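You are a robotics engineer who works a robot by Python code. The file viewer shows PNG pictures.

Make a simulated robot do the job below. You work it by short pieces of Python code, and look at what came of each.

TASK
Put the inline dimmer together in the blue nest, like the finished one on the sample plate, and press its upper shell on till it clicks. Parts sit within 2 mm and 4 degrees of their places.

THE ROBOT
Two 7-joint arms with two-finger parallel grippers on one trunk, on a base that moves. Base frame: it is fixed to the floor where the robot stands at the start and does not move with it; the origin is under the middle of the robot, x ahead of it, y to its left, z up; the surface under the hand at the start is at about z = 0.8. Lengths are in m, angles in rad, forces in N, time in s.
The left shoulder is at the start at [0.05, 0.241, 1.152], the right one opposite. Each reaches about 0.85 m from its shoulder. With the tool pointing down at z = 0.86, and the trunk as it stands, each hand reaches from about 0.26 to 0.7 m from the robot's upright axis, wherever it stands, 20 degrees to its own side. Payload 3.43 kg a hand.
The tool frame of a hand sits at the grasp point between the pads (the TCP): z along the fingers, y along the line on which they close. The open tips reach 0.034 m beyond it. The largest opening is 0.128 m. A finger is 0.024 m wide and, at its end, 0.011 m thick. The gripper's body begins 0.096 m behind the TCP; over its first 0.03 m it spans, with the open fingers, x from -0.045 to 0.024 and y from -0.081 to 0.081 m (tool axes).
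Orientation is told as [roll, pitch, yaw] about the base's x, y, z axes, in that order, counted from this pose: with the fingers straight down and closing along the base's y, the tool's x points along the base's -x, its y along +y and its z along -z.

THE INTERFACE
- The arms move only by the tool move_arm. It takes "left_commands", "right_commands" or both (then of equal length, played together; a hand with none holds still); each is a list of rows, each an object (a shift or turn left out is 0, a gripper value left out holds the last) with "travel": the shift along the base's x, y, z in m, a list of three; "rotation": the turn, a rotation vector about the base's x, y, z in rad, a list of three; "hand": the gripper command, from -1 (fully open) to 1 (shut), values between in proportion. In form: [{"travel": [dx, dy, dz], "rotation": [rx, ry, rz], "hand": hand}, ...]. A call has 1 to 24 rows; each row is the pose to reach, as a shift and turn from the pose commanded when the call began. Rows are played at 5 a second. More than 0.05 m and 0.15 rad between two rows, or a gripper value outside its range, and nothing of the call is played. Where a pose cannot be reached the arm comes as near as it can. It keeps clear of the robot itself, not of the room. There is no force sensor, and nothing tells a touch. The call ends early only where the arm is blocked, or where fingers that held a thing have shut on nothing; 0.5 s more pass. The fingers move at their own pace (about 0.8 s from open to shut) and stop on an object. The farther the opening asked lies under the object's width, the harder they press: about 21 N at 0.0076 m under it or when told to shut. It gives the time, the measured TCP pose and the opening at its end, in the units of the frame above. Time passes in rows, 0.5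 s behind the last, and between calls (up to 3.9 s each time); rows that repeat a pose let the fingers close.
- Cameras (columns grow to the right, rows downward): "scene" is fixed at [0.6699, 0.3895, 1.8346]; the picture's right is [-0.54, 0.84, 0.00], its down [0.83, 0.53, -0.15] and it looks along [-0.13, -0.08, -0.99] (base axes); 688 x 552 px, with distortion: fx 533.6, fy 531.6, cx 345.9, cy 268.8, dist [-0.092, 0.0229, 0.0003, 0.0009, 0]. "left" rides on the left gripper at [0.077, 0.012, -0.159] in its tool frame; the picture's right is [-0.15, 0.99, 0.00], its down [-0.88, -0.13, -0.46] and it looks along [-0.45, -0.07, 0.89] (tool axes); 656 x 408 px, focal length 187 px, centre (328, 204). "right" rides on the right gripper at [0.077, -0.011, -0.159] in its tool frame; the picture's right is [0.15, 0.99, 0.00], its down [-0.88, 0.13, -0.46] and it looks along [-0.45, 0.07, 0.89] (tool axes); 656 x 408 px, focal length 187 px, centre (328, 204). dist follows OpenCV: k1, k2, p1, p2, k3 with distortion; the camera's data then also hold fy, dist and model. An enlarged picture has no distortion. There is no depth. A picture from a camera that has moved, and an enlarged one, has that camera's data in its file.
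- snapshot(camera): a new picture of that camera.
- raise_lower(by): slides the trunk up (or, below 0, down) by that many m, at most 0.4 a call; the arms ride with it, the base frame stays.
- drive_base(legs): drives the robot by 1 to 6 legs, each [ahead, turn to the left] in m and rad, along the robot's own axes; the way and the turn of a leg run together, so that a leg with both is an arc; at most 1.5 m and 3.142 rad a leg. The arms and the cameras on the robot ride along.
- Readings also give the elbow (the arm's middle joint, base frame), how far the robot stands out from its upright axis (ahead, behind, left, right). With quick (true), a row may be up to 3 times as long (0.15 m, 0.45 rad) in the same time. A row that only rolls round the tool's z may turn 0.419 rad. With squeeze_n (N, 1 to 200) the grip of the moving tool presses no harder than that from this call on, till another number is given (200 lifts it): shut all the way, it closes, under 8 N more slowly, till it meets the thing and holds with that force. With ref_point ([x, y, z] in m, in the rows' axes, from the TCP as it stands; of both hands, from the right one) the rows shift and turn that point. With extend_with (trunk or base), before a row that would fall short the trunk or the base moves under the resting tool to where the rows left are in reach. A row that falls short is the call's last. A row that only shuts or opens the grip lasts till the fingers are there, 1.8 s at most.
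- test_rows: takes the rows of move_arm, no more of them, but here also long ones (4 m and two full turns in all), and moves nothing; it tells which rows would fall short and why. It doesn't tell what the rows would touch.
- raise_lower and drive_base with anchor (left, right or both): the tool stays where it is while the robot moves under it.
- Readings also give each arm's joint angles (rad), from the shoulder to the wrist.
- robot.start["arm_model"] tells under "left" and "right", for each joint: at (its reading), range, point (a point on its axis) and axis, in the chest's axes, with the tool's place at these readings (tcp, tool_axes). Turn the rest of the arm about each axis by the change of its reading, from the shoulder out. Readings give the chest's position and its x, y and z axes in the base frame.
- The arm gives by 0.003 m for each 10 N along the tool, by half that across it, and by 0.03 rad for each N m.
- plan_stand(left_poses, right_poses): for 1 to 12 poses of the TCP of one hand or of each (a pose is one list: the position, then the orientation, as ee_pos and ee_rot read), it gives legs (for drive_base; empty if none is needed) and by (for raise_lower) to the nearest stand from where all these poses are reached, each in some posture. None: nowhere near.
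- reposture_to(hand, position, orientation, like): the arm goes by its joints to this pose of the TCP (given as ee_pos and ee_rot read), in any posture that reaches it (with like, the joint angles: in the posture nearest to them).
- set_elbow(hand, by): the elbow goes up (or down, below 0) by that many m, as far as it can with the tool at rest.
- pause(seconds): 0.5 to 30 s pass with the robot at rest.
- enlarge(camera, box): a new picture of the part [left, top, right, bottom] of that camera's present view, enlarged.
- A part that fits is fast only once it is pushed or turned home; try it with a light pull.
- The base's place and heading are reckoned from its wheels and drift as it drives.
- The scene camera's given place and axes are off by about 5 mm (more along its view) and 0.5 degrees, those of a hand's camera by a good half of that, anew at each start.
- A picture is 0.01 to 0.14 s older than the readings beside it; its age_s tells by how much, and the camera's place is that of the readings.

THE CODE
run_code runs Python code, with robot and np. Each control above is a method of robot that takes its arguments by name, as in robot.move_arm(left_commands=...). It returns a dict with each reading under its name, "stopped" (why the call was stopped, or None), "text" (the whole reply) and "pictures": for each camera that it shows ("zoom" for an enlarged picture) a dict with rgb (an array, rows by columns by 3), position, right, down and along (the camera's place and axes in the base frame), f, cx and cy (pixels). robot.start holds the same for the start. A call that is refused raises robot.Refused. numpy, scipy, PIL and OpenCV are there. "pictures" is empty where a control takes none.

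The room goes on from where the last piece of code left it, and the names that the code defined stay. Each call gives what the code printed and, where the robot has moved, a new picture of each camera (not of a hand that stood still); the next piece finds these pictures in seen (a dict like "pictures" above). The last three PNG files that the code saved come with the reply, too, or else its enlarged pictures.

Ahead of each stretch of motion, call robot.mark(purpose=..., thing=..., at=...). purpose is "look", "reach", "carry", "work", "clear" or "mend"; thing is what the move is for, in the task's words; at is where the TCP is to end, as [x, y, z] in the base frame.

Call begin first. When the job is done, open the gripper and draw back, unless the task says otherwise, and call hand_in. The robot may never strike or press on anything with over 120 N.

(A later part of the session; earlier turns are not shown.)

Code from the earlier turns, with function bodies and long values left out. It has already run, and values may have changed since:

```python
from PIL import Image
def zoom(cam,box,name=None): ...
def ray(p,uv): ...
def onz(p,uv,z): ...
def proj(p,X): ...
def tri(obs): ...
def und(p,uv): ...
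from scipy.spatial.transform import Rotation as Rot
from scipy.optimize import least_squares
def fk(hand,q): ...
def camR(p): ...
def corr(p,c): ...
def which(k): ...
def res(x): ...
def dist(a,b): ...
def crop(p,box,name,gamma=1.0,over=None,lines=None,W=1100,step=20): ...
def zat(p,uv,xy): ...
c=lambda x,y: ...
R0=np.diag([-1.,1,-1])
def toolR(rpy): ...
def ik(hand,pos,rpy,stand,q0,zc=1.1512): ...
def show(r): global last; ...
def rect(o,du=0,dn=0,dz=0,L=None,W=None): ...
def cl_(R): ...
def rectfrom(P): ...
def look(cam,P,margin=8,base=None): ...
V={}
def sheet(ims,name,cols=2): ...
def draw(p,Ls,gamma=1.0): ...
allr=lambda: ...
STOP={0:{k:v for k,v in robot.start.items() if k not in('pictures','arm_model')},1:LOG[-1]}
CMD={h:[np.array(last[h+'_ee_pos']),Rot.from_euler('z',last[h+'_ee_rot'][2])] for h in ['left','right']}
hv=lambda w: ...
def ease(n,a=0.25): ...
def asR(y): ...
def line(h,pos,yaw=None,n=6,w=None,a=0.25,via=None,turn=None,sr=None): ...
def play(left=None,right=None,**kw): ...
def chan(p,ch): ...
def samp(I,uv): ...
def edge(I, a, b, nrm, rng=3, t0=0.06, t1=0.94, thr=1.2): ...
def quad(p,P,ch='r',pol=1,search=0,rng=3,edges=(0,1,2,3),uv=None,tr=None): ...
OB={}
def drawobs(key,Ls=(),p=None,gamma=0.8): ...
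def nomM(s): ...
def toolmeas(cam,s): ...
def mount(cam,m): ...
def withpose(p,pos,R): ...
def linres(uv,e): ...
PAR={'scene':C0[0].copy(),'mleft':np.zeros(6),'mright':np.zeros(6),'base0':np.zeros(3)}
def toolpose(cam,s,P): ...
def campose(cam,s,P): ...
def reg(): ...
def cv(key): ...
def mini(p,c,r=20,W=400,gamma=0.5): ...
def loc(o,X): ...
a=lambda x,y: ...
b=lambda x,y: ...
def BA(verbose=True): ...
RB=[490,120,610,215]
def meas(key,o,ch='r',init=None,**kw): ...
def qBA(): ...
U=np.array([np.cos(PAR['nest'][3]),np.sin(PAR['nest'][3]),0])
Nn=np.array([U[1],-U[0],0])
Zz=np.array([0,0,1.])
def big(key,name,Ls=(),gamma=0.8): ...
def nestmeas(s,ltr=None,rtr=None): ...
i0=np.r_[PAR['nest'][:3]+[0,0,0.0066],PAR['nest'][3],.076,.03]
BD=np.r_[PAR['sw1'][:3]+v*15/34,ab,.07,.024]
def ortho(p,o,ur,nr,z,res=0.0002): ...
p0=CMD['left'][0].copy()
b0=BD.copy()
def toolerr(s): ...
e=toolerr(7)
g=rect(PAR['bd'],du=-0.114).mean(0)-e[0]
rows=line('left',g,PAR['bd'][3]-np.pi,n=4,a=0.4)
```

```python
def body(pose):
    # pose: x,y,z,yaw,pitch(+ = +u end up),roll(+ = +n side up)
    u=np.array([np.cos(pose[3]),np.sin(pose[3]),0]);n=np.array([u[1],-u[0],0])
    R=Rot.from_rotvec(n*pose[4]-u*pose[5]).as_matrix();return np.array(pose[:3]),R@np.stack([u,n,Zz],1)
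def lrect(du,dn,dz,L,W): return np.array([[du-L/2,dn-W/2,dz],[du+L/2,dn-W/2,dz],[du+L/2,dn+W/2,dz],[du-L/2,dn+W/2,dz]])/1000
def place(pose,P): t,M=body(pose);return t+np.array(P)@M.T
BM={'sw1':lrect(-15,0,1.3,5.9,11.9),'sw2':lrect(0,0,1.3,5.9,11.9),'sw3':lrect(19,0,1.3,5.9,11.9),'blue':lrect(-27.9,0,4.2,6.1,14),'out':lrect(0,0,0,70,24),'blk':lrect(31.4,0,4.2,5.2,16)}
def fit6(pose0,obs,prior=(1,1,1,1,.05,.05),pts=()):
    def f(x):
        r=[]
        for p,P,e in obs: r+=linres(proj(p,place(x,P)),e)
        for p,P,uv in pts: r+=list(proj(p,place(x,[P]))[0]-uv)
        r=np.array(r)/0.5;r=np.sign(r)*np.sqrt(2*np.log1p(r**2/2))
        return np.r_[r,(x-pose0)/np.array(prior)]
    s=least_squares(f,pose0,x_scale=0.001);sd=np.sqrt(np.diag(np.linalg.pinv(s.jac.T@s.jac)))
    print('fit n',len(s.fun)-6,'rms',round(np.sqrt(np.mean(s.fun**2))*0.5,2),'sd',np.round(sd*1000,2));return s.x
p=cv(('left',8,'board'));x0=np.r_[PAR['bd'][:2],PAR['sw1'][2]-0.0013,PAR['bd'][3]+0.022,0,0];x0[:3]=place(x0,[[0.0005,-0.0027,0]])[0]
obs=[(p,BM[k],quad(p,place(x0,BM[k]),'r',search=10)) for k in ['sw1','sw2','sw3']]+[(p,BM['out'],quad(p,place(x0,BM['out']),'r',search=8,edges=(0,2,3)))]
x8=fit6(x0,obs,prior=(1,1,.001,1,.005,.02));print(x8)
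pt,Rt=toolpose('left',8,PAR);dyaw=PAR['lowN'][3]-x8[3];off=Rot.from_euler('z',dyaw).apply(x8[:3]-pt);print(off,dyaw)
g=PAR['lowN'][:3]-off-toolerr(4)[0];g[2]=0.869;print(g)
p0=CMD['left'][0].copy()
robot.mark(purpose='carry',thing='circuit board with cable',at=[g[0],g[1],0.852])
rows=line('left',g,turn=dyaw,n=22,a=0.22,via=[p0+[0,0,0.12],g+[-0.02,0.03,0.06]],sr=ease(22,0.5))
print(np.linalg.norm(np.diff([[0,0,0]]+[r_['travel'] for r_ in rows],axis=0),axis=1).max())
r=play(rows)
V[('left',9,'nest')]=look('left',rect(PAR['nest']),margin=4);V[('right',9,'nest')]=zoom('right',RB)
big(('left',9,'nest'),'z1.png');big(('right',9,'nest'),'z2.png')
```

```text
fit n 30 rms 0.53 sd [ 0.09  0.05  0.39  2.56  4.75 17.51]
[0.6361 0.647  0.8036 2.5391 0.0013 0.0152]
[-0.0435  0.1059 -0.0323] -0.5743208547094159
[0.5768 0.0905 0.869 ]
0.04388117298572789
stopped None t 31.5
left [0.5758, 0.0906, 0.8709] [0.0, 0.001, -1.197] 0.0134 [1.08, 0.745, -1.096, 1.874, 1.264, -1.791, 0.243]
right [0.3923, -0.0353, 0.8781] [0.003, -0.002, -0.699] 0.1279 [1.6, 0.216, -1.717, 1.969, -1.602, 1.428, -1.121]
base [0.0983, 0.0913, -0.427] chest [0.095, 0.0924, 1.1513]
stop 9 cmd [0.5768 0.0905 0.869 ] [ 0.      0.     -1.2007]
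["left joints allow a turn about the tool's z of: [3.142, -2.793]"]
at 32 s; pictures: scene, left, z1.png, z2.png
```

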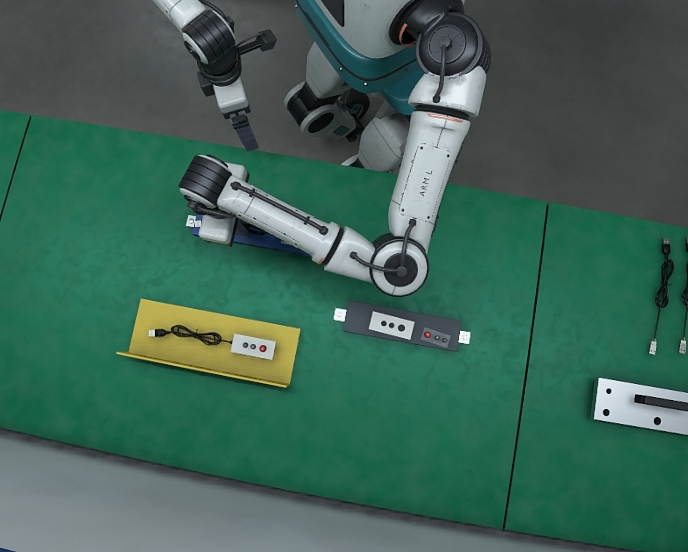

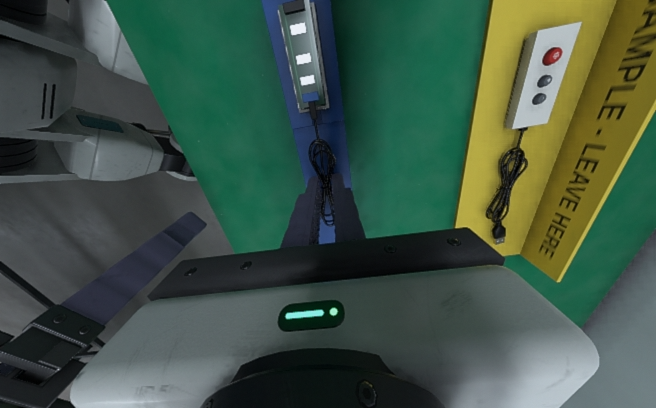

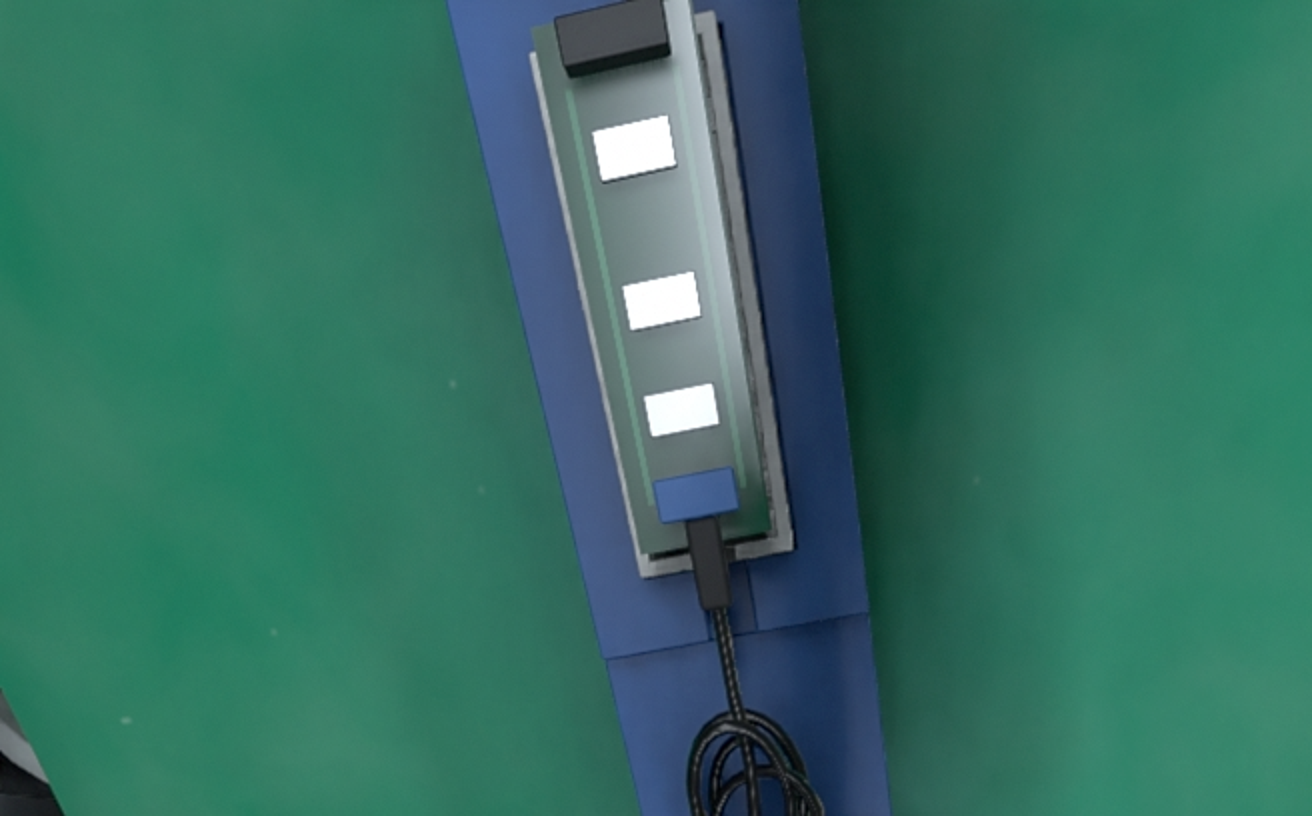

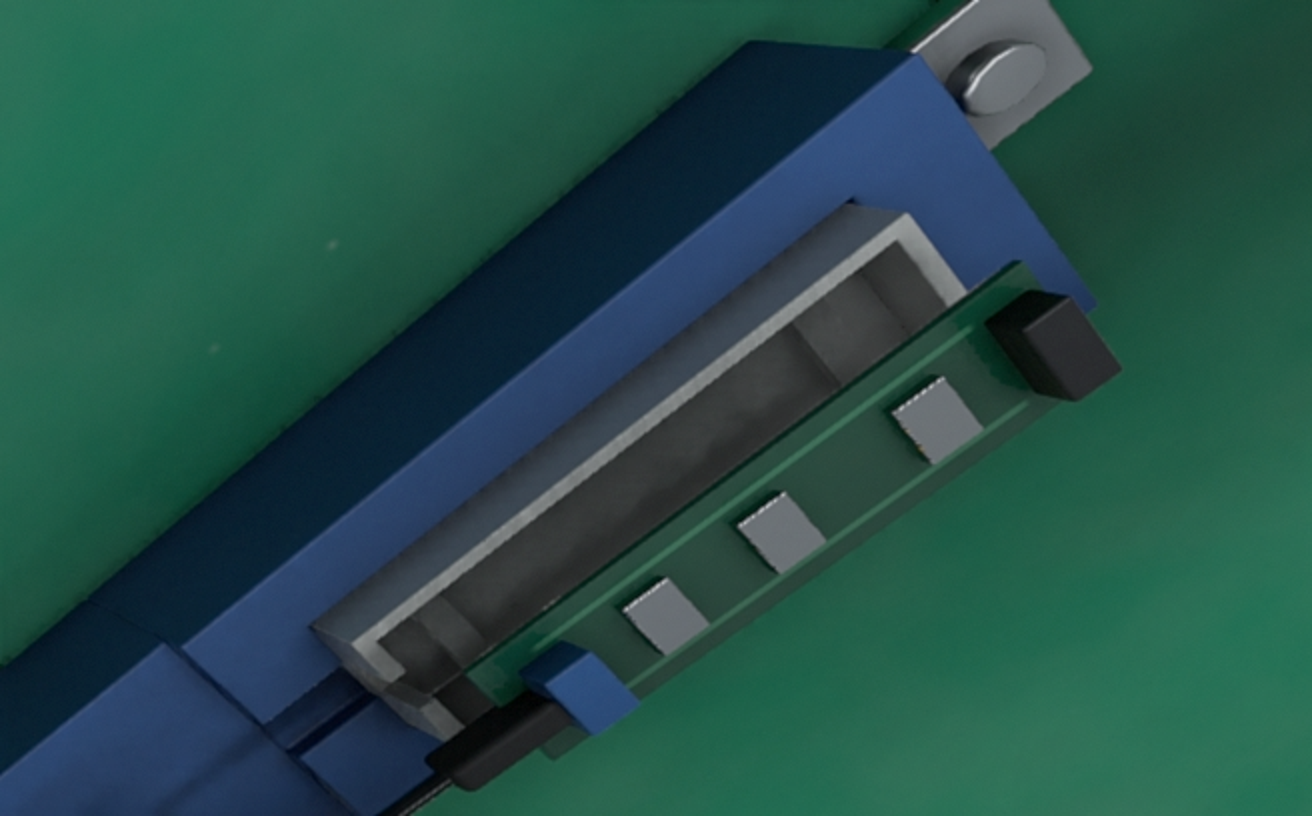

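```python
def regL(s):
    k=('left',s,'nest')
    a=meas(k,'nest','b',edges=(0,2),rng=6,tr={0:(0.02,0.9),2:(0.1,0.98)})
    V[('left',s,'b')]=zoom('left',[215,0,405,118]);k=('left',s,'b')
    b=meas(k,'lowN','r',edges=(0,2,3),search=6)
    nestmeas_r(s);return a,b
def nestmeas_r(s):
    meas(('right',s,'nest'),'nest','b',edges=(0,1),rng=4);return meas(('right',s,'nest'),'lowN','r',edges=(0,1),rng=3,tr={1:(0.03,0.55)})
print(regL(9));qBA()
def boardfit(s,x0,ruv=None):
    p=cv(('left',s,'b'));q=cv(('right',s,'nest'))
    for it in range(2):
        sr=10 if it==0 else 0
        obs=[(p,BM[k],quad(p,place(x0,BM[k]),'r',search=sr)) for k in ['sw1','sw2','sw3']]
        obs+=[(q,BM[k],quad(q,place(x0,BM[k]),'r',search=sr,edges=(0,1,2,3) if it==0 else (1,2,3))) for k in ['sw1','sw2','sw3']]
        if it: obs+=[(p,BM['blue'],quad(p,place(x0,BM['blue']),'b')),(q,BM['blue'],quad(q,place(x0,BM['blue']),'b',edges=(0,1,2)))]
        x0=fit6(x0,obs)
    Ls=[cl_(place(x0,BM[k])) for k in BM]+[(cl_(rect(PAR['lowN'])),(255,255,0)),(cl_(rect(PAR['lowN'],L=.071,W=.025)),(255,255,0))]
    big(('left',s,'b'),'z1.png',Ls);big(('right',s,'nest'),'z2.png',Ls)
    print('board rel',loc(PAR['lowN'],x0[:3]),'yaw',x0[3]-PAR['lowN'][3],'pitch roll',x0[4:]);print(loc(PAR['lowN'],place(x0,BM['out'])))
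    return x0
x9=boardfit(9,np.r_[PAR['lowN'][:3]+[0,0,0.0125],PAR['lowN'][3],0,0]);print(toolerr(9))
```

```text
([0, 2], [0, 2, 3])
('left', 7, 'board') bd [0, 1, 2, 3] [-0.6 -0.5  4.   4.  -0.4 -0.2  0.3  0.1]
fit n 48 rms 0.48 sd [0.04 0.04 0.05 2.73 3.07 6.67]
fit n 56 rms 0.5 sd [0.04 0.04 0.06 2.09 2.65 8.18]
board rel [ 0.72 -0.27 13.05] yaw -0.0014198659629420796 pitch roll [-0.0016  0.0179]
[[-34.27 -12.32  12.89]
 [ 35.73 -12.22  12.78]
 [ 35.7   11.78  13.21]
 [-34.3   11.68  13.32]]
(array([-0.0006,  0.0007,  0.001 ]), array([ 0.0015, -0.0004,  0.0035]))
at 32 s; pictures: z1.png, z2.png
```

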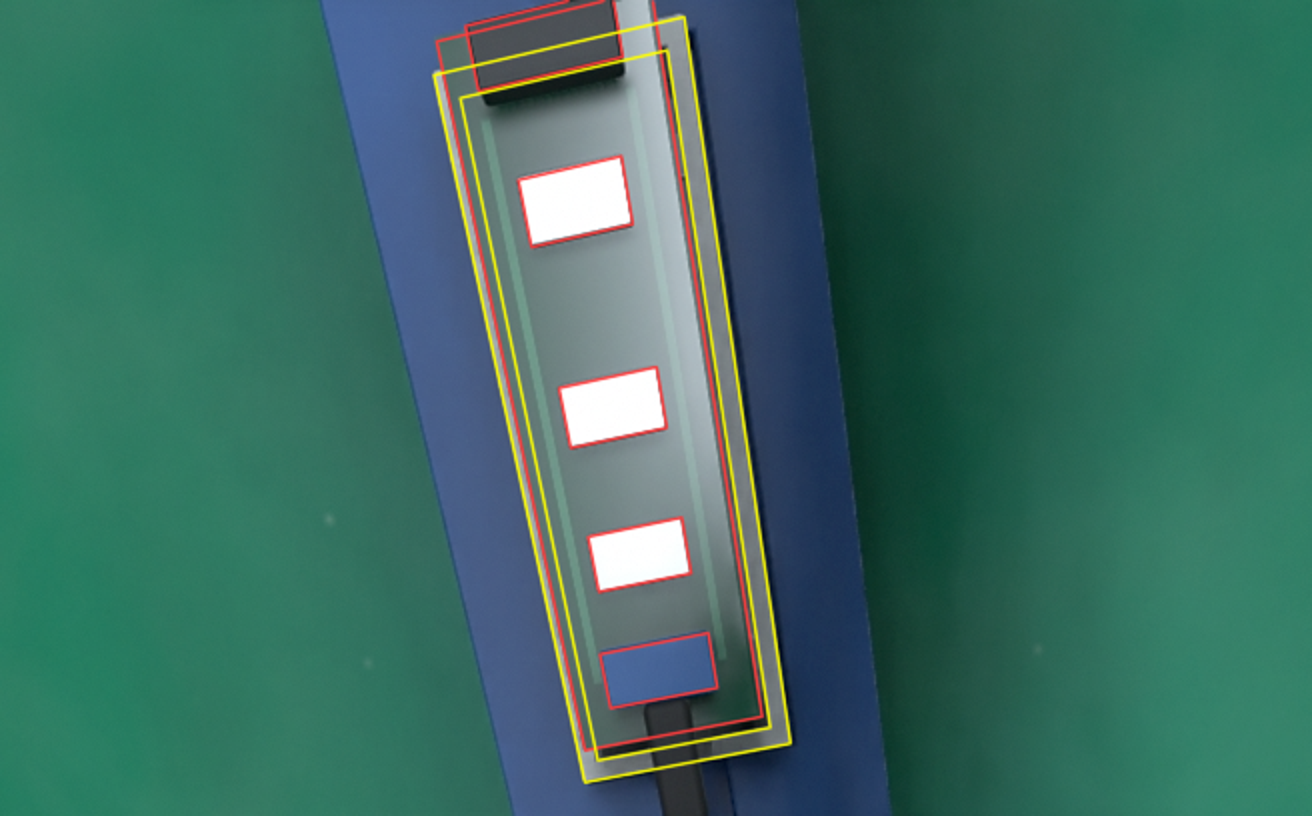

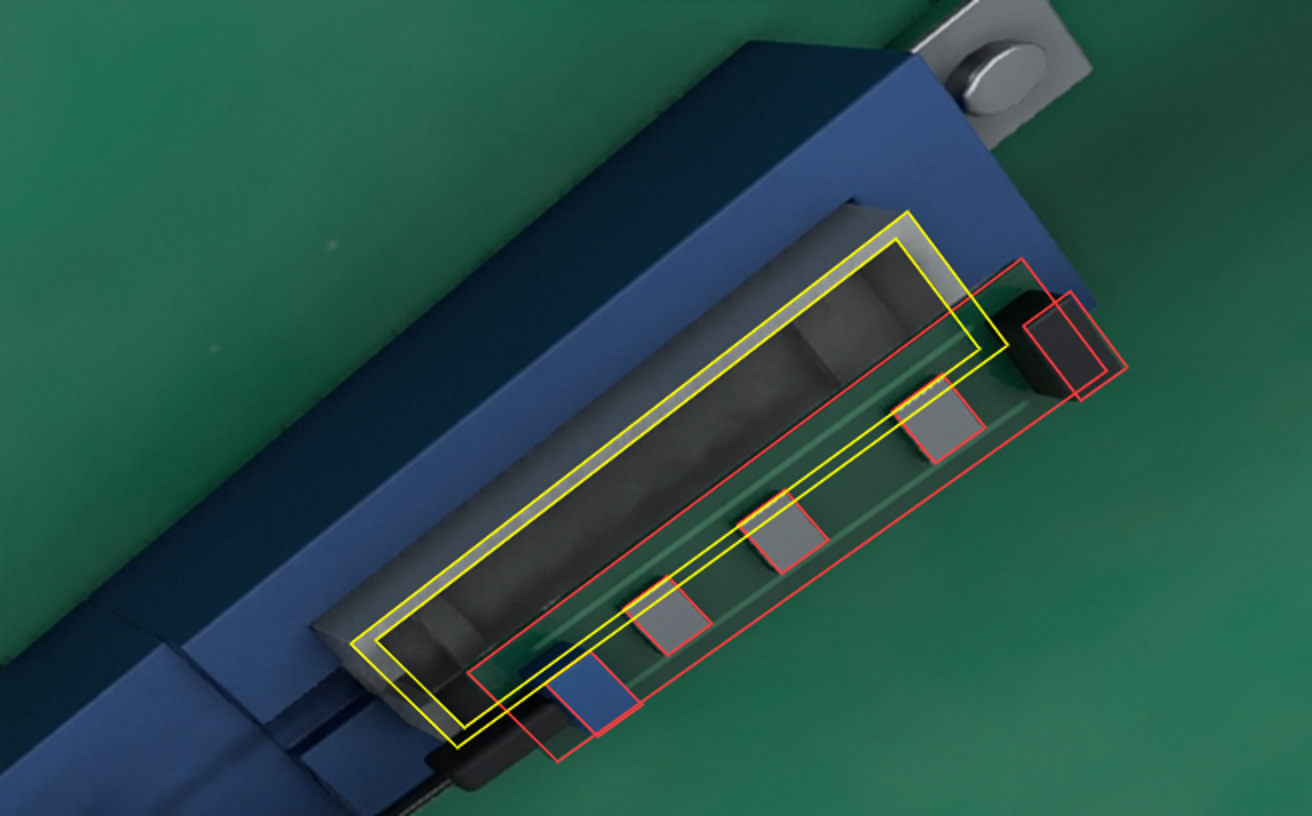

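```python
OB[(('left',7,'board'),'bd')].pop(1,None)
rel=loc(PAR['lowN'],x9[:3])
g=CMD['left'][0]+(-U*rel[0]-Nn*rel[1]+Zz*(2.7-rel[2]))/1000
robot.mark(purpose='carry',thing='circuit board with cable',at=[g[0],g[1],0.851])
r=play(line('left',g,n=3,a=0.4))
V[('left',10,'nest')]=look('left',rect(PAR['nest']),margin=4);V[('right',10,'nest')]=zoom('right',RB)
print(regL(10));qBA()
x10=boardfit(10,np.r_[PAR['lowN'][:3]+[0,0,0.003],PAR['lowN'][3],0,0]);print(toolerr(10))
```

```text
stopped None t 32.6
left [0.5767, 0.0896, 0.859] [0.0, 0.001, -1.197] 0.0134 [1.063, 0.738, -1.107, 1.861, 1.244, -1.772, 0.236]
right [0.3924, -0.0354, 0.8781] [0.003, -0.002, -0.699] 0.1279 [1.6, 0.216, -1.717, 1.969, -1.602, 1.428, -1.121]
base [0.0983, 0.0913, -0.427] chest [0.095, 0.0923, 1.1513]
stop 10 cmd [0.5773 0.0899 0.8587] [ 0.      0.     -1.2007]
["left joints allow a turn about the tool's z of: [3.142, -2.793]"]
([0, 2], [0, 2, 3])

fit n 48 rms 0.47 sd [0.04 0.04 0.05 2.65 3.34 7.28]
fit n 56 rms 0.49 sd [0.04 0.03 0.07 2.   2.91 8.31]
board rel [-1.23 -0.35  1.88] yaw 0.0029612807938921293 pitch roll [-0.0041  0.0256]
[[-36.26 -12.25   1.72]
 [ 33.74 -12.45   1.43]
 [ 33.81  11.54   2.05]
 [-36.19  11.74   2.33]]
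(array([-0.0005, -0.0005,  0.0001]), array([0.0017, 0.0016, 0.004 ]))
at 33 s; pictures: scene, left, z1.png, z2.png
```

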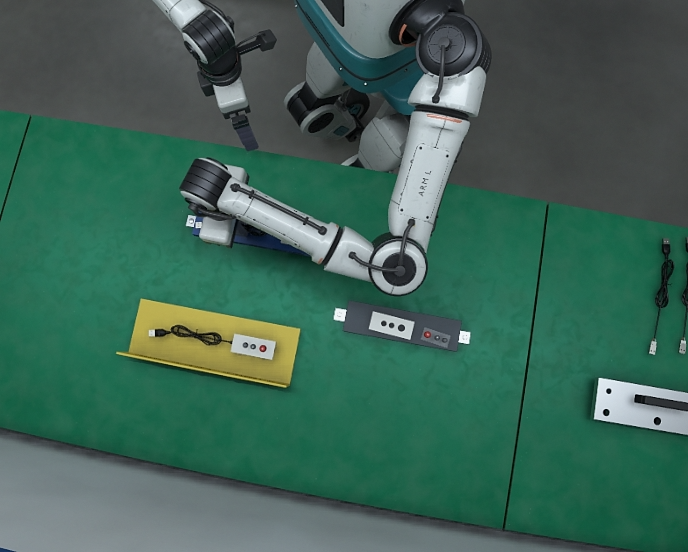

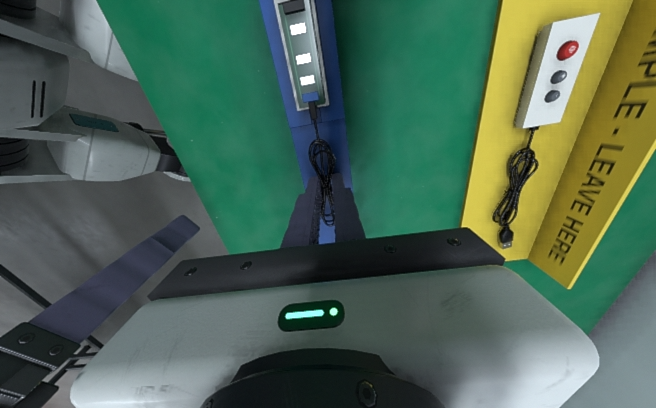

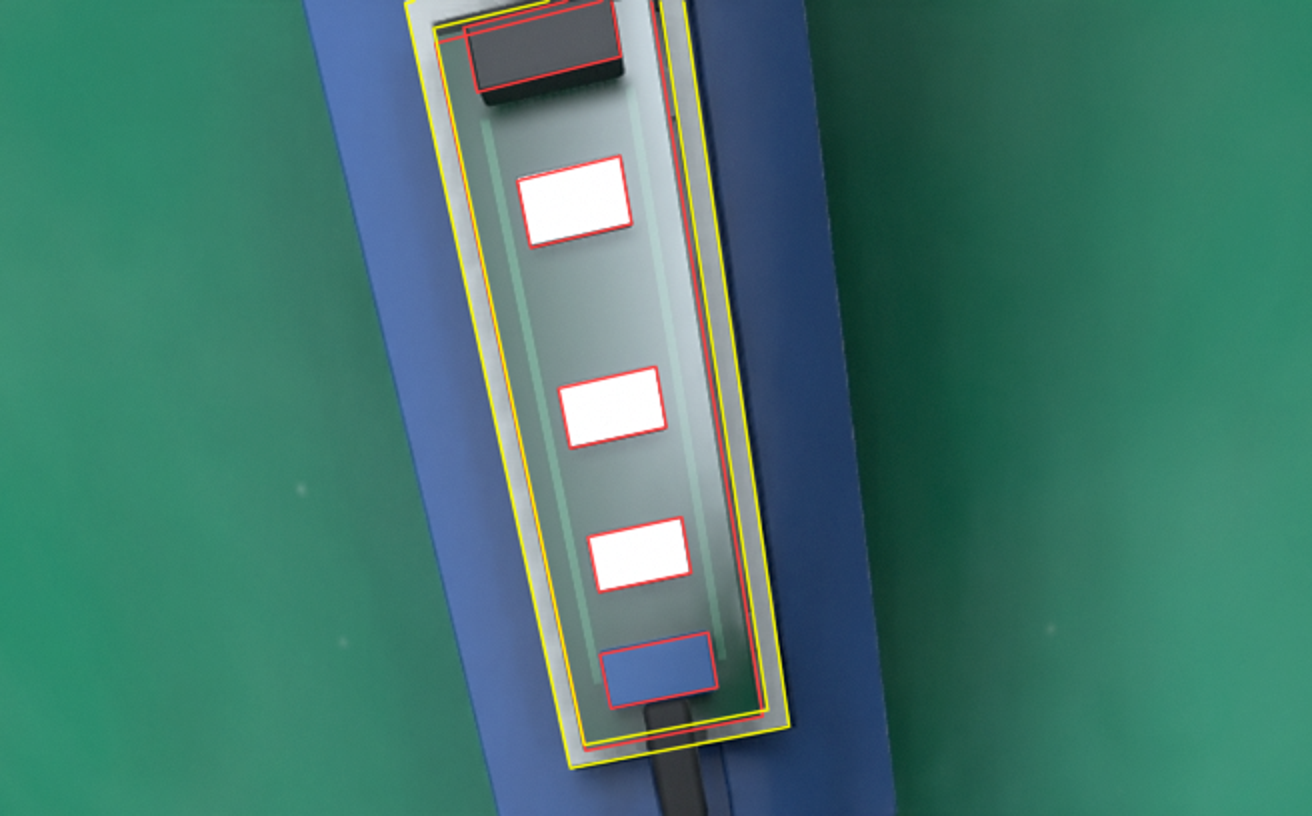

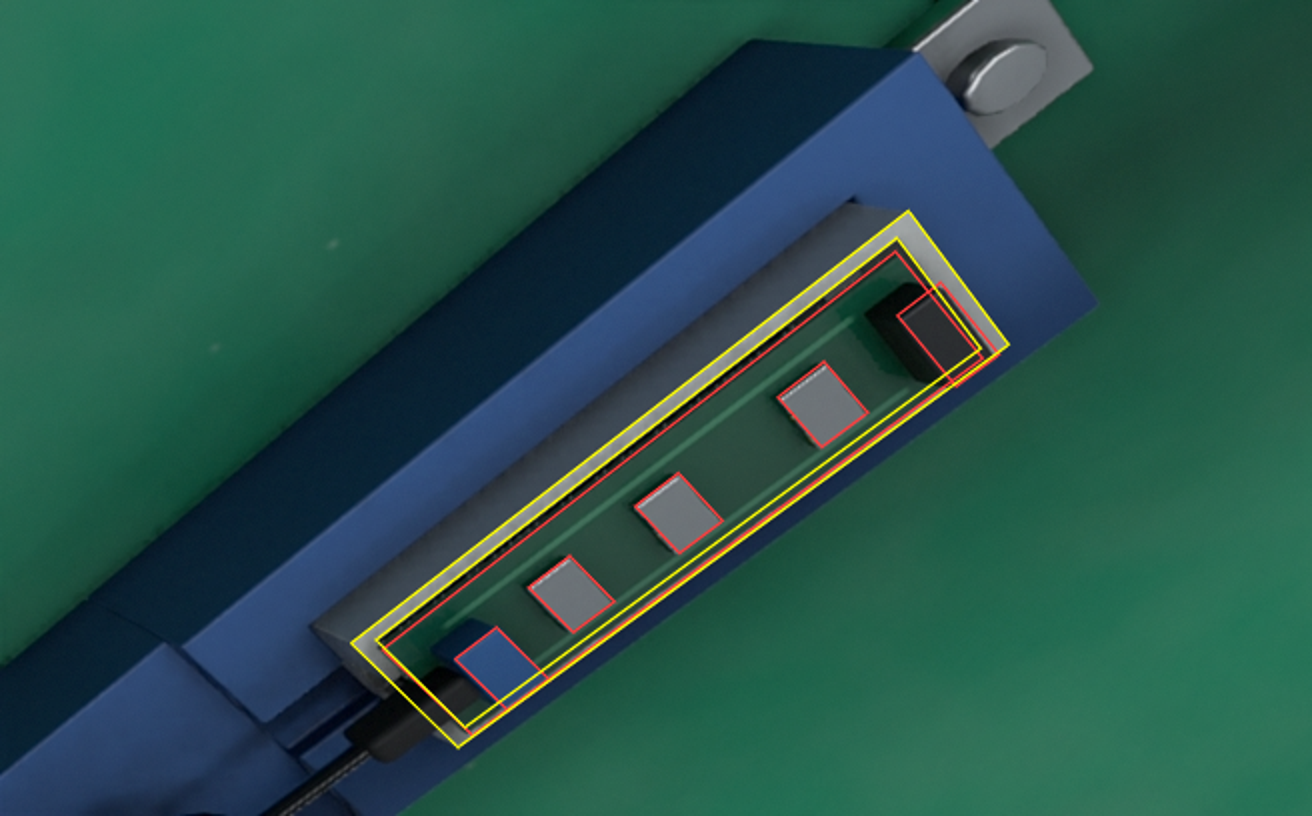

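```python
rel=loc(PAR['lowN'],x10[:3])
g=CMD['left'][0]+(U*1.0+Nn*0.3)/1000
r=play(line('left',g,n=1,a=0))
def bstep(s,z):
    V[('left',s,'nest')]=look('left',rect(PAR['nest']),margin=4);V[('right',s,'nest')]=zoom('right',RB)
    print(regL(s));qBA()
    x=boardfit(s,np.r_[PAR['lowN'][:3]+[0,0,z],PAR['lowN'][3],0,0]);print(toolerr(s));return x
x11=bstep(11,0.002)
```

```text
stopped None t 33.0
left [0.5779, 0.0905, 0.8589] [0.0, 0.001, -1.197] 0.0134 [1.063, 0.744, -1.105, 1.864, 1.244, -1.77, 0.234]
right [0.3924, -0.0353, 0.8781] [0.003, -0.002, -0.699] 0.1279 [1.6, 0.216, -1.717, 1.969, -1.602, 1.428, -1.121]
base [0.0983, 0.0913, -0.427] chest [0.095, 0.0924, 1.1513]
stop 11 cmd [0.5772 0.091  0.8587] [ 0.      0.     -1.2007]
["left joints allow a turn about the tool's z of: [3.142, -2.793]"]
([0, 2], [0, 2, 3])

fit n 48 rms 0.37 sd [0.04 0.04 0.06 2.69 2.99 6.76]
fit n 56 rms 0.45 sd [0.04 0.04 0.06 2.22 2.58 7.54]
board rel [-0.81 -0.03  2.42] yaw -0.0024610008567542696 pitch roll [-0.0012  0.0082]
[[-35.78 -12.11   2.37]
 [ 34.22 -11.94   2.28]
 [ 34.16  12.06   2.48]
 [-35.84  11.88   2.57]]
(array([-0.0002, -0.0009,  0.    ]), array([0.0008, 0.0005, 0.0049]))
at 33 s; pictures: scene, z1.png, z2.png
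```

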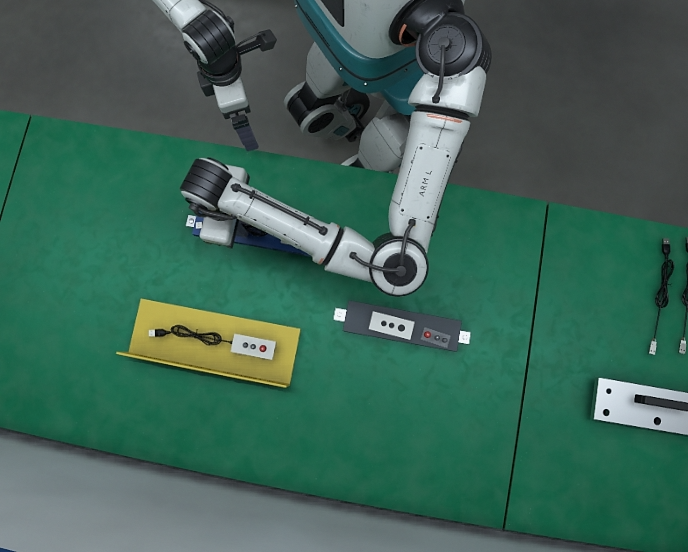

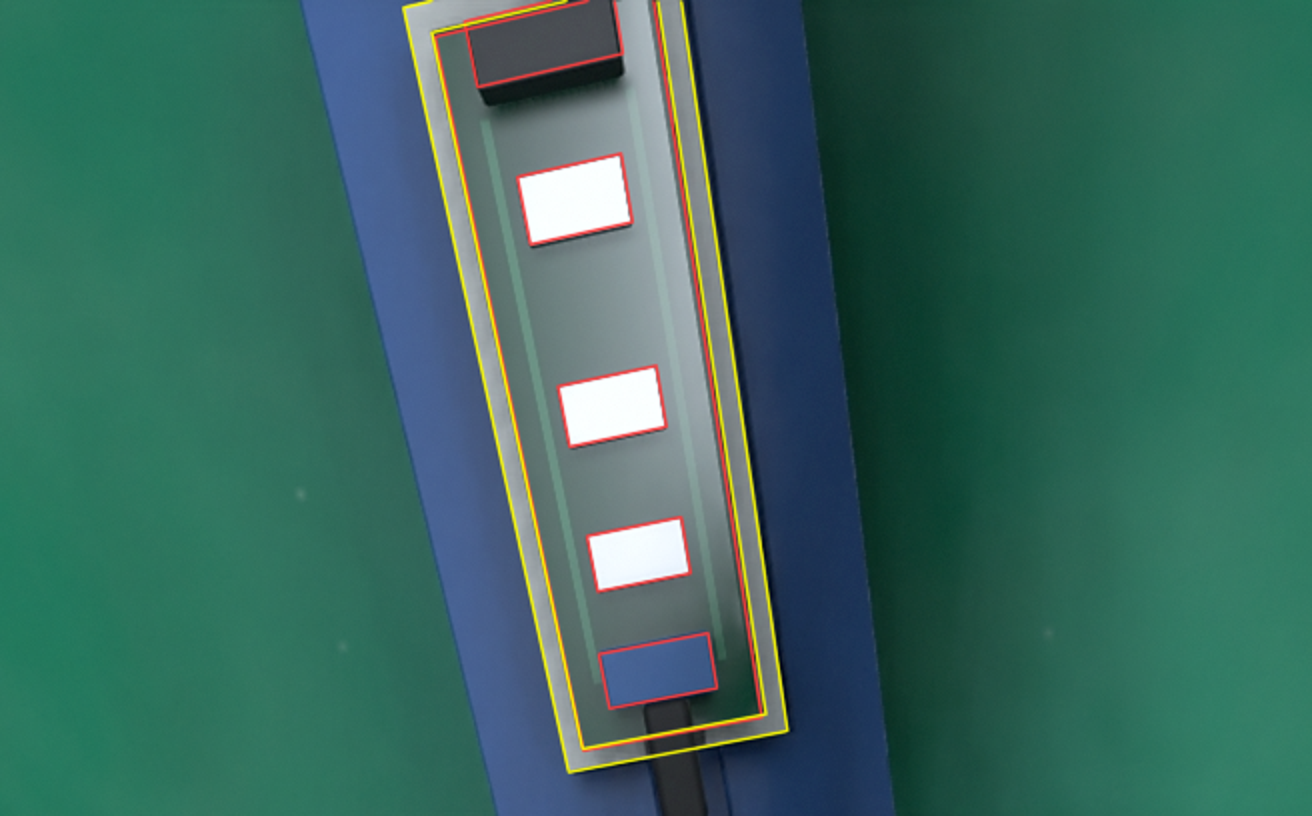

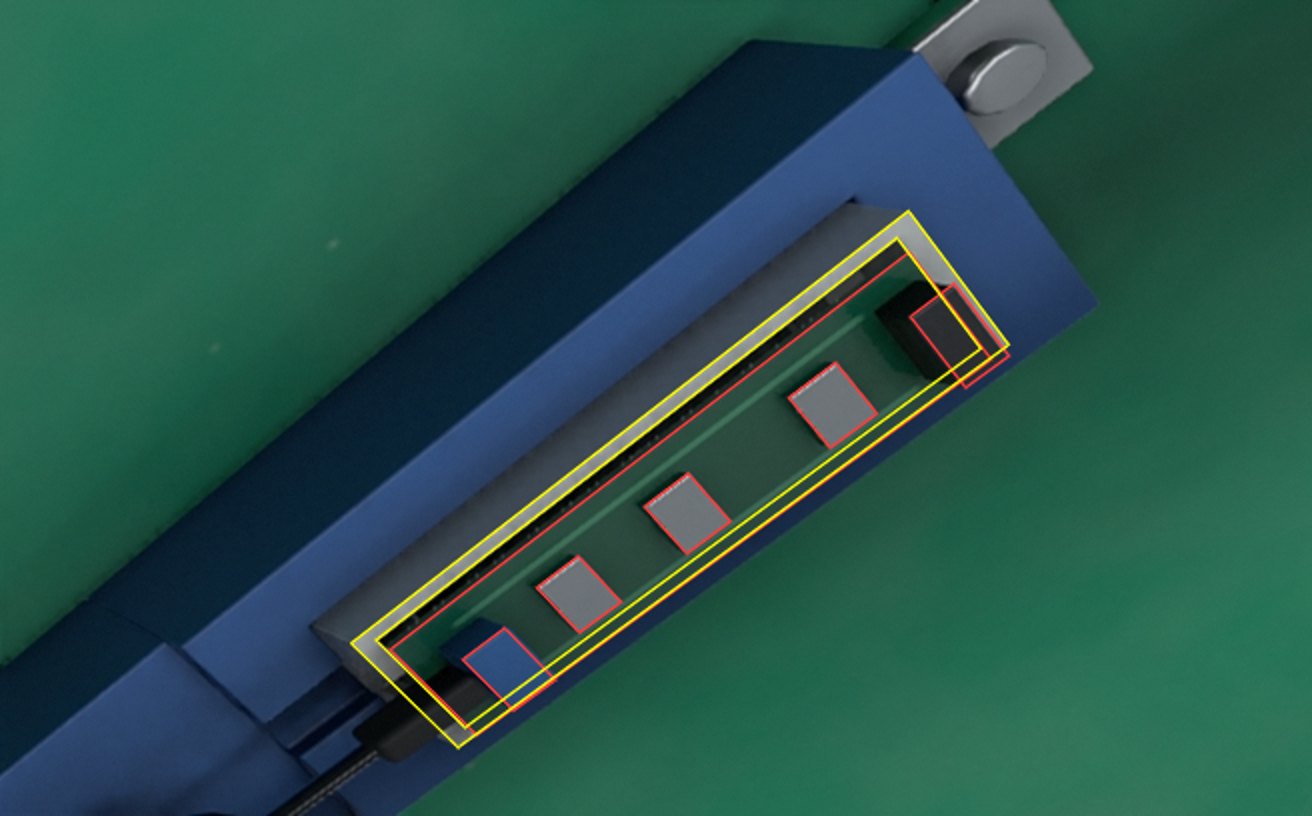

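```python
dl=(U*0.85)/1000
r=play([{'travel':dl.tolist()},{'travel':(dl-Zz*0.001).tolist()},{'travel':(dl-Zz*0.0024).tolist()}])
x12=bstep(12,0.0)
```

```text
stopped None t 34.0
left [0.5772, 0.0923, 0.8573] [0.0, 0.001, -1.197] 0.0134 [1.058, 0.747, -1.107, 1.866, 1.243, -1.766, 0.234]
right [0.3924, -0.0353, 0.8781] [0.003, -0.002, -0.699] 0.1279 [1.6, 0.216, -1.717, 1.969, -1.602, 1.428, -1.121]
base [0.0983, 0.0913, -0.427] chest [0.095, 0.0923, 1.1513]
stop 12 cmd [0.5769 0.0917 0.8563] [ 0.      0.     -1.2007]
["left joints allow a turn about the tool's z of: [3.142, -2.793]"]
([0, 2], [0, 2, 3])
('right', 12, 'nest') lowN [0, 1] [-0.1 -0.   2.2  2.3]
fit n 48 rms 0.55 sd [0.04 0.05 0.06 2.93 3.43 7.22]
fit n 54 rms 0.6 sd [0.04 0.04 0.06 2.29 3.1  8.85]
board rel [0.66 0.17 1.02] yaw 0.004846762683756278 pitch roll [0.0066 0.0036]
[[-34.39 -11.66   0.75]
 [ 35.6  -12.     1.21]
 [ 35.72  12.     1.29]
 [-34.28  12.34   0.83]]
(array([-0.0001, -0.0003,  0.0005]), array([0.0012, 0.0008, 0.0044]))
at 34 s; pictures: scene, z1.png, z2.png
```

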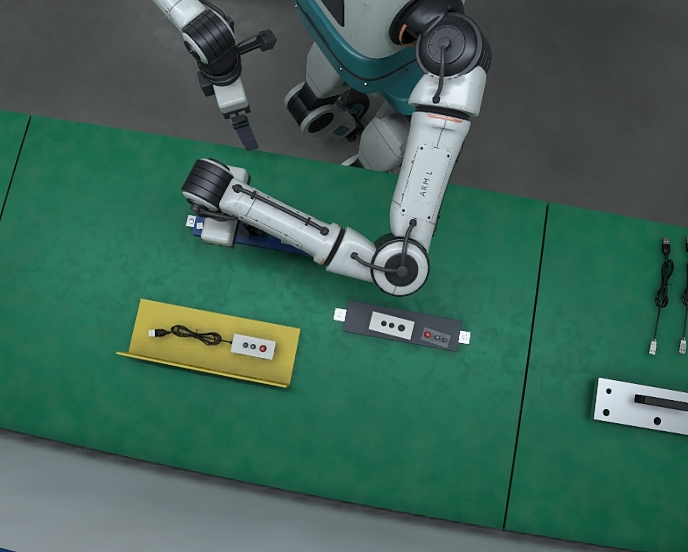

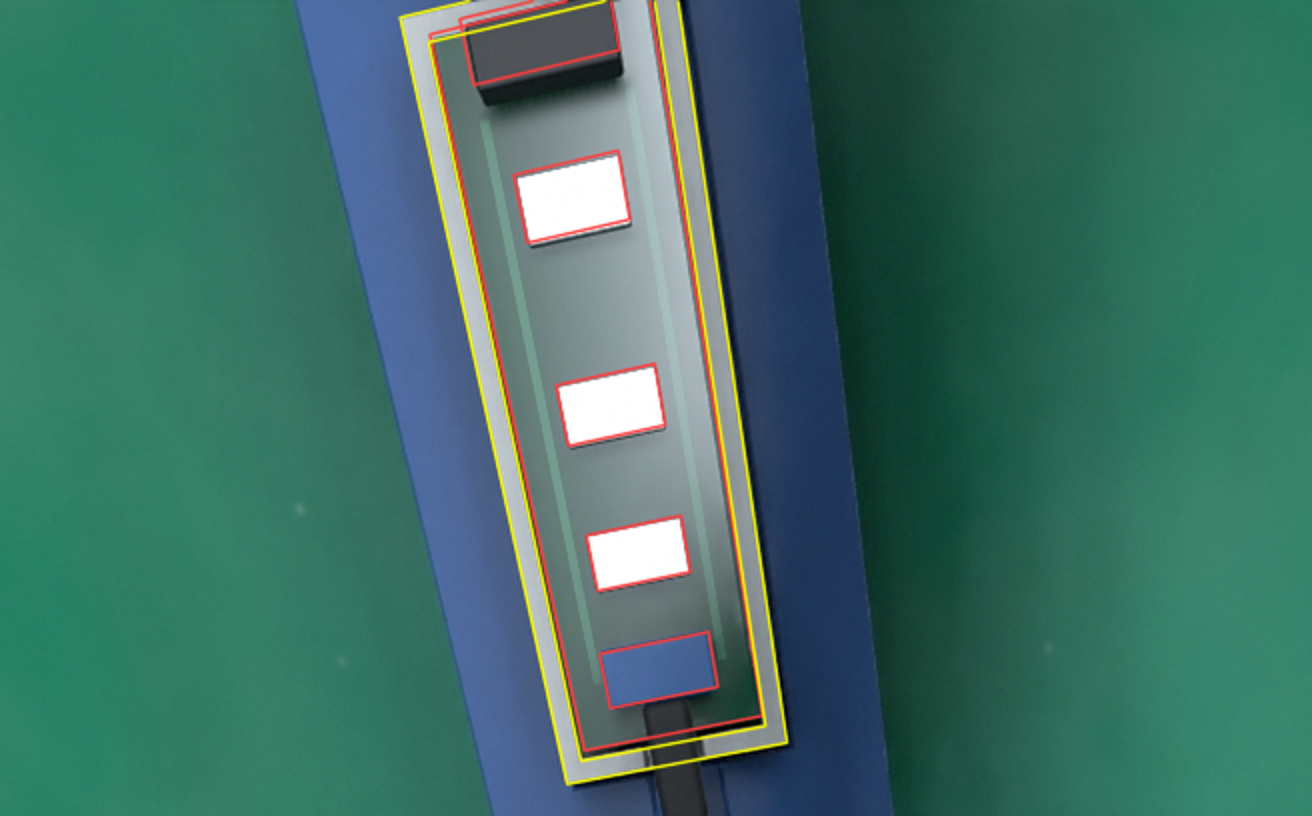

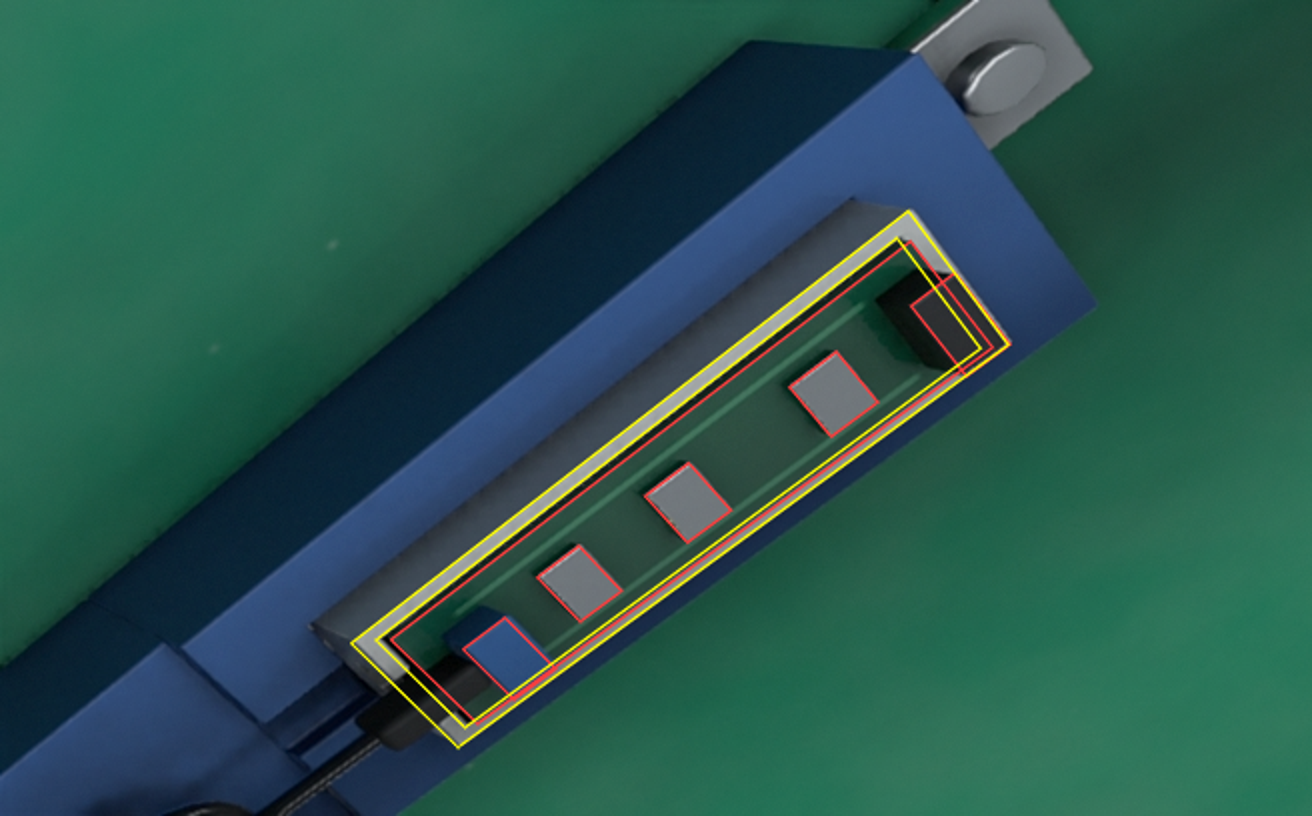

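```python
for k in [(('left',12,'b'),'lowN'),(('right',12,'nest'),'lowN')]: OB[(k[0],'low12')]=OB.pop(k)
PAR['low12']=PAR['lowN'].copy()
# register cameras by the fixed nest only
for s in (9,10,11,12):
    k=('left',s,'nest');e=quad(cv(k),rect(PAR['nest']),'b',edges=(3,),rng=3);print(s,list(e),np.round(linres(proj(cv(k),rect(PAR['nest'])),e),2))
pa=zoom('right',[535,125,600,165]);pb=zoom('left',[262,0,342,50]);pc_=zoom('left',[275,80,355,130]);pd=zoom('right',[515,170,580,210])
sheet([draw(x,[],0.7) for x in (pa,pb,pd,pc_)],'z1.png')
for s in (9,10,11,12):
    q=cv(('right',s,'nest'));p=cv(('left',s,'b'));x={9:x9,10:x10,11:x11,12:x12}[s]
    e=quad(p,place(x,BM['sw3']),'r');print(s,np.mean([v.mean(0) for v in e.values()],0),e[0].mean(0),e[1].mean(0))
```

```text
9 [3] [ 0.41 -0.09]
10 [3] [ 0.23 -0.47]
11 [3] [ 0.42 -0.35]
12 [3] [1.72 1.04]
9 [287.814  101.0497] [262.8066 107.6999] [284.8406  83.5112]
10 [287.1622 100.9288] [262.4163 107.4845] [283.7739  83.6181]
11 [287.4298  99.992 ] [262.0667 105.4396] [284.7842  83.5249]
12 [286.0822  99.5365] [261.5602 104.2239] [281.4213  84.2604]
at 34 s; pictures: z1.png
```

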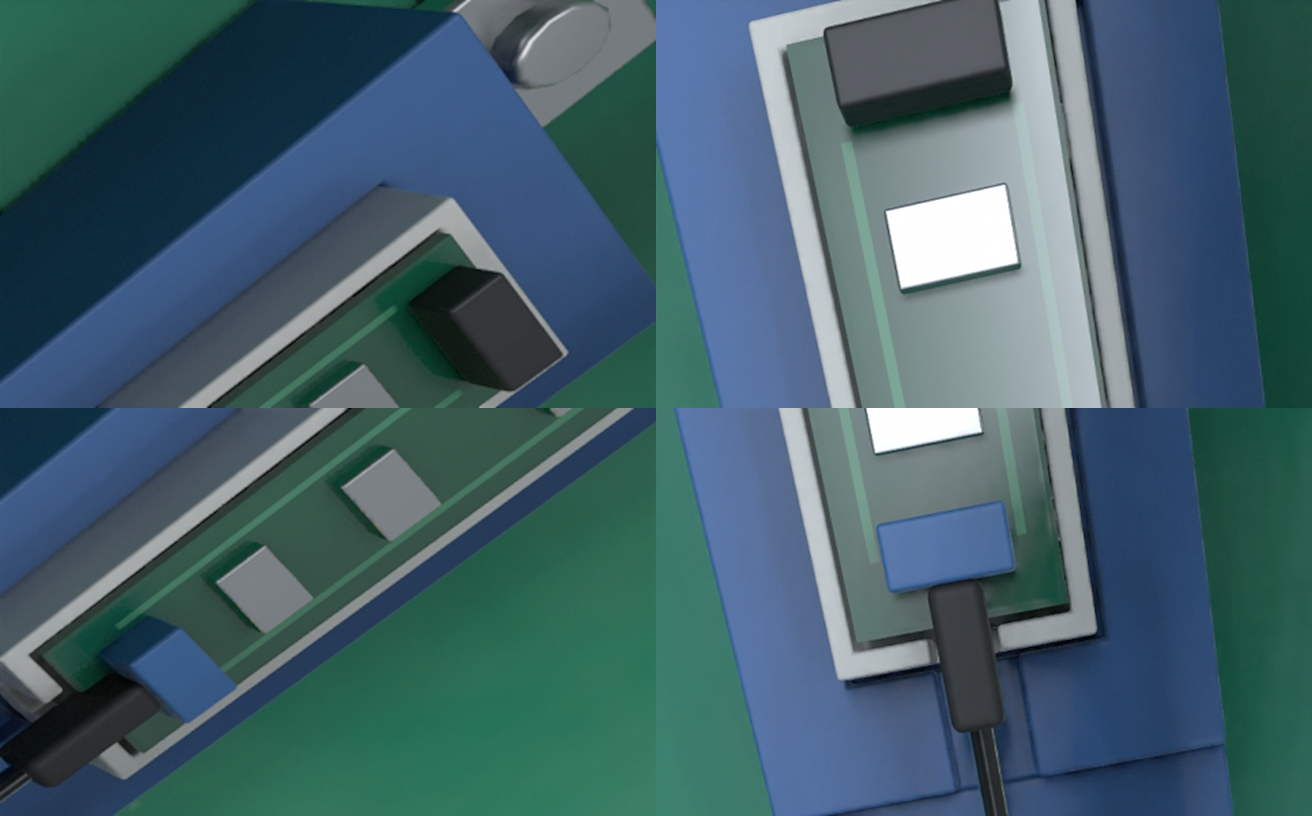

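```python
g=CMD['left'][0]+(-U*0.3-Zz*5.8)/1000
r=play(line('left',g,n=3,a=0.4))
s=13
V[('left',s,'nest')]=look('left',rect(PAR['nest']),margin=4);V[('right',s,'nest')]=zoom('right',RB);V[('left',s,'b')]=zoom('left',[215,0,405,118])
meas(('left',s,'nest'),'nest','b',edges=(0,2,3),rng=5,tr={0:(0.02,0.8),2:(0.2,0.98)});meas(('right',s,'nest'),'nest','b',edges=(0,1,2),rng=4)
PAR['lowN0']=PAR['lowN'].copy()
for k in [k for k in OB if k[1]=='lowN']: OB[(k[0],'lowN0')]=OB.pop(k)
print(meas(('left',s,'b'),'lowN','r',edges=(0,2,3),search=6),meas(('right',s,'nest'),'lowN','r',search=4));qBA()
x13=boardfit(s,np.r_[PAR['lowN'][:3]+[0,0,-0.005],PAR['lowN'][3],0,0]);print(toolerr(s),loc(PAR['nest'],PAR['lowN'][:3]))
ph=zoom('right',[420,130,610,250]);Image.fromarray(draw(ph,[],0.7)).resize((1312,816),Image.BICUBIC).save('z3.png')
```

```text
stopped None t 34.8
left [0.5772, 0.0908, 0.852] [0.0, 0.0, -1.197] 0.0134 [1.049, 0.747, -1.11, 1.862, 1.232, -1.754, 0.229]
right [0.3923, -0.0353, 0.8782] [0.003, -0.002, -0.699] 0.1279 [1.6, 0.216, -1.717, 1.969, -1.602, 1.428, -1.121]
base [0.0983, 0.0913, -0.427] chest [0.0948, 0.0924, 1.1513]
stop 13 cmd [0.577  0.0915 0.8505] [ 0.      0.     -1.2007]
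["left joints allow a turn about the tool's z of: [3.142, -2.793]"]
[0, 2, 3] [0, 1, 2, 3]

fit n 48 rms 0.35 sd [0.04 0.04 0.06 2.71 3.04 7.03]
fit n 56 rms 0.42 sd [0.04 0.04 0.06 2.12 2.56 7.73]
board rel [ 0.43  0.43 -4.46] yaw -0.0017770182226986009 pitch roll [-0.0026  0.0124]
[[-34.54 -11.63  -4.52]
 [ 35.46 -11.5   -4.7 ]
 [ 35.41  12.5   -4.4 ]
 [-34.59  12.37  -4.22]]
(array([-0.0002,  0.0003,  0.0013]), array([ 0.0005, -0.0002,  0.0046])) [ 0.02 -0.62  7.1 ]
at 35 s; pictures: scene, left, z1.png, z2.png, z3.png
```

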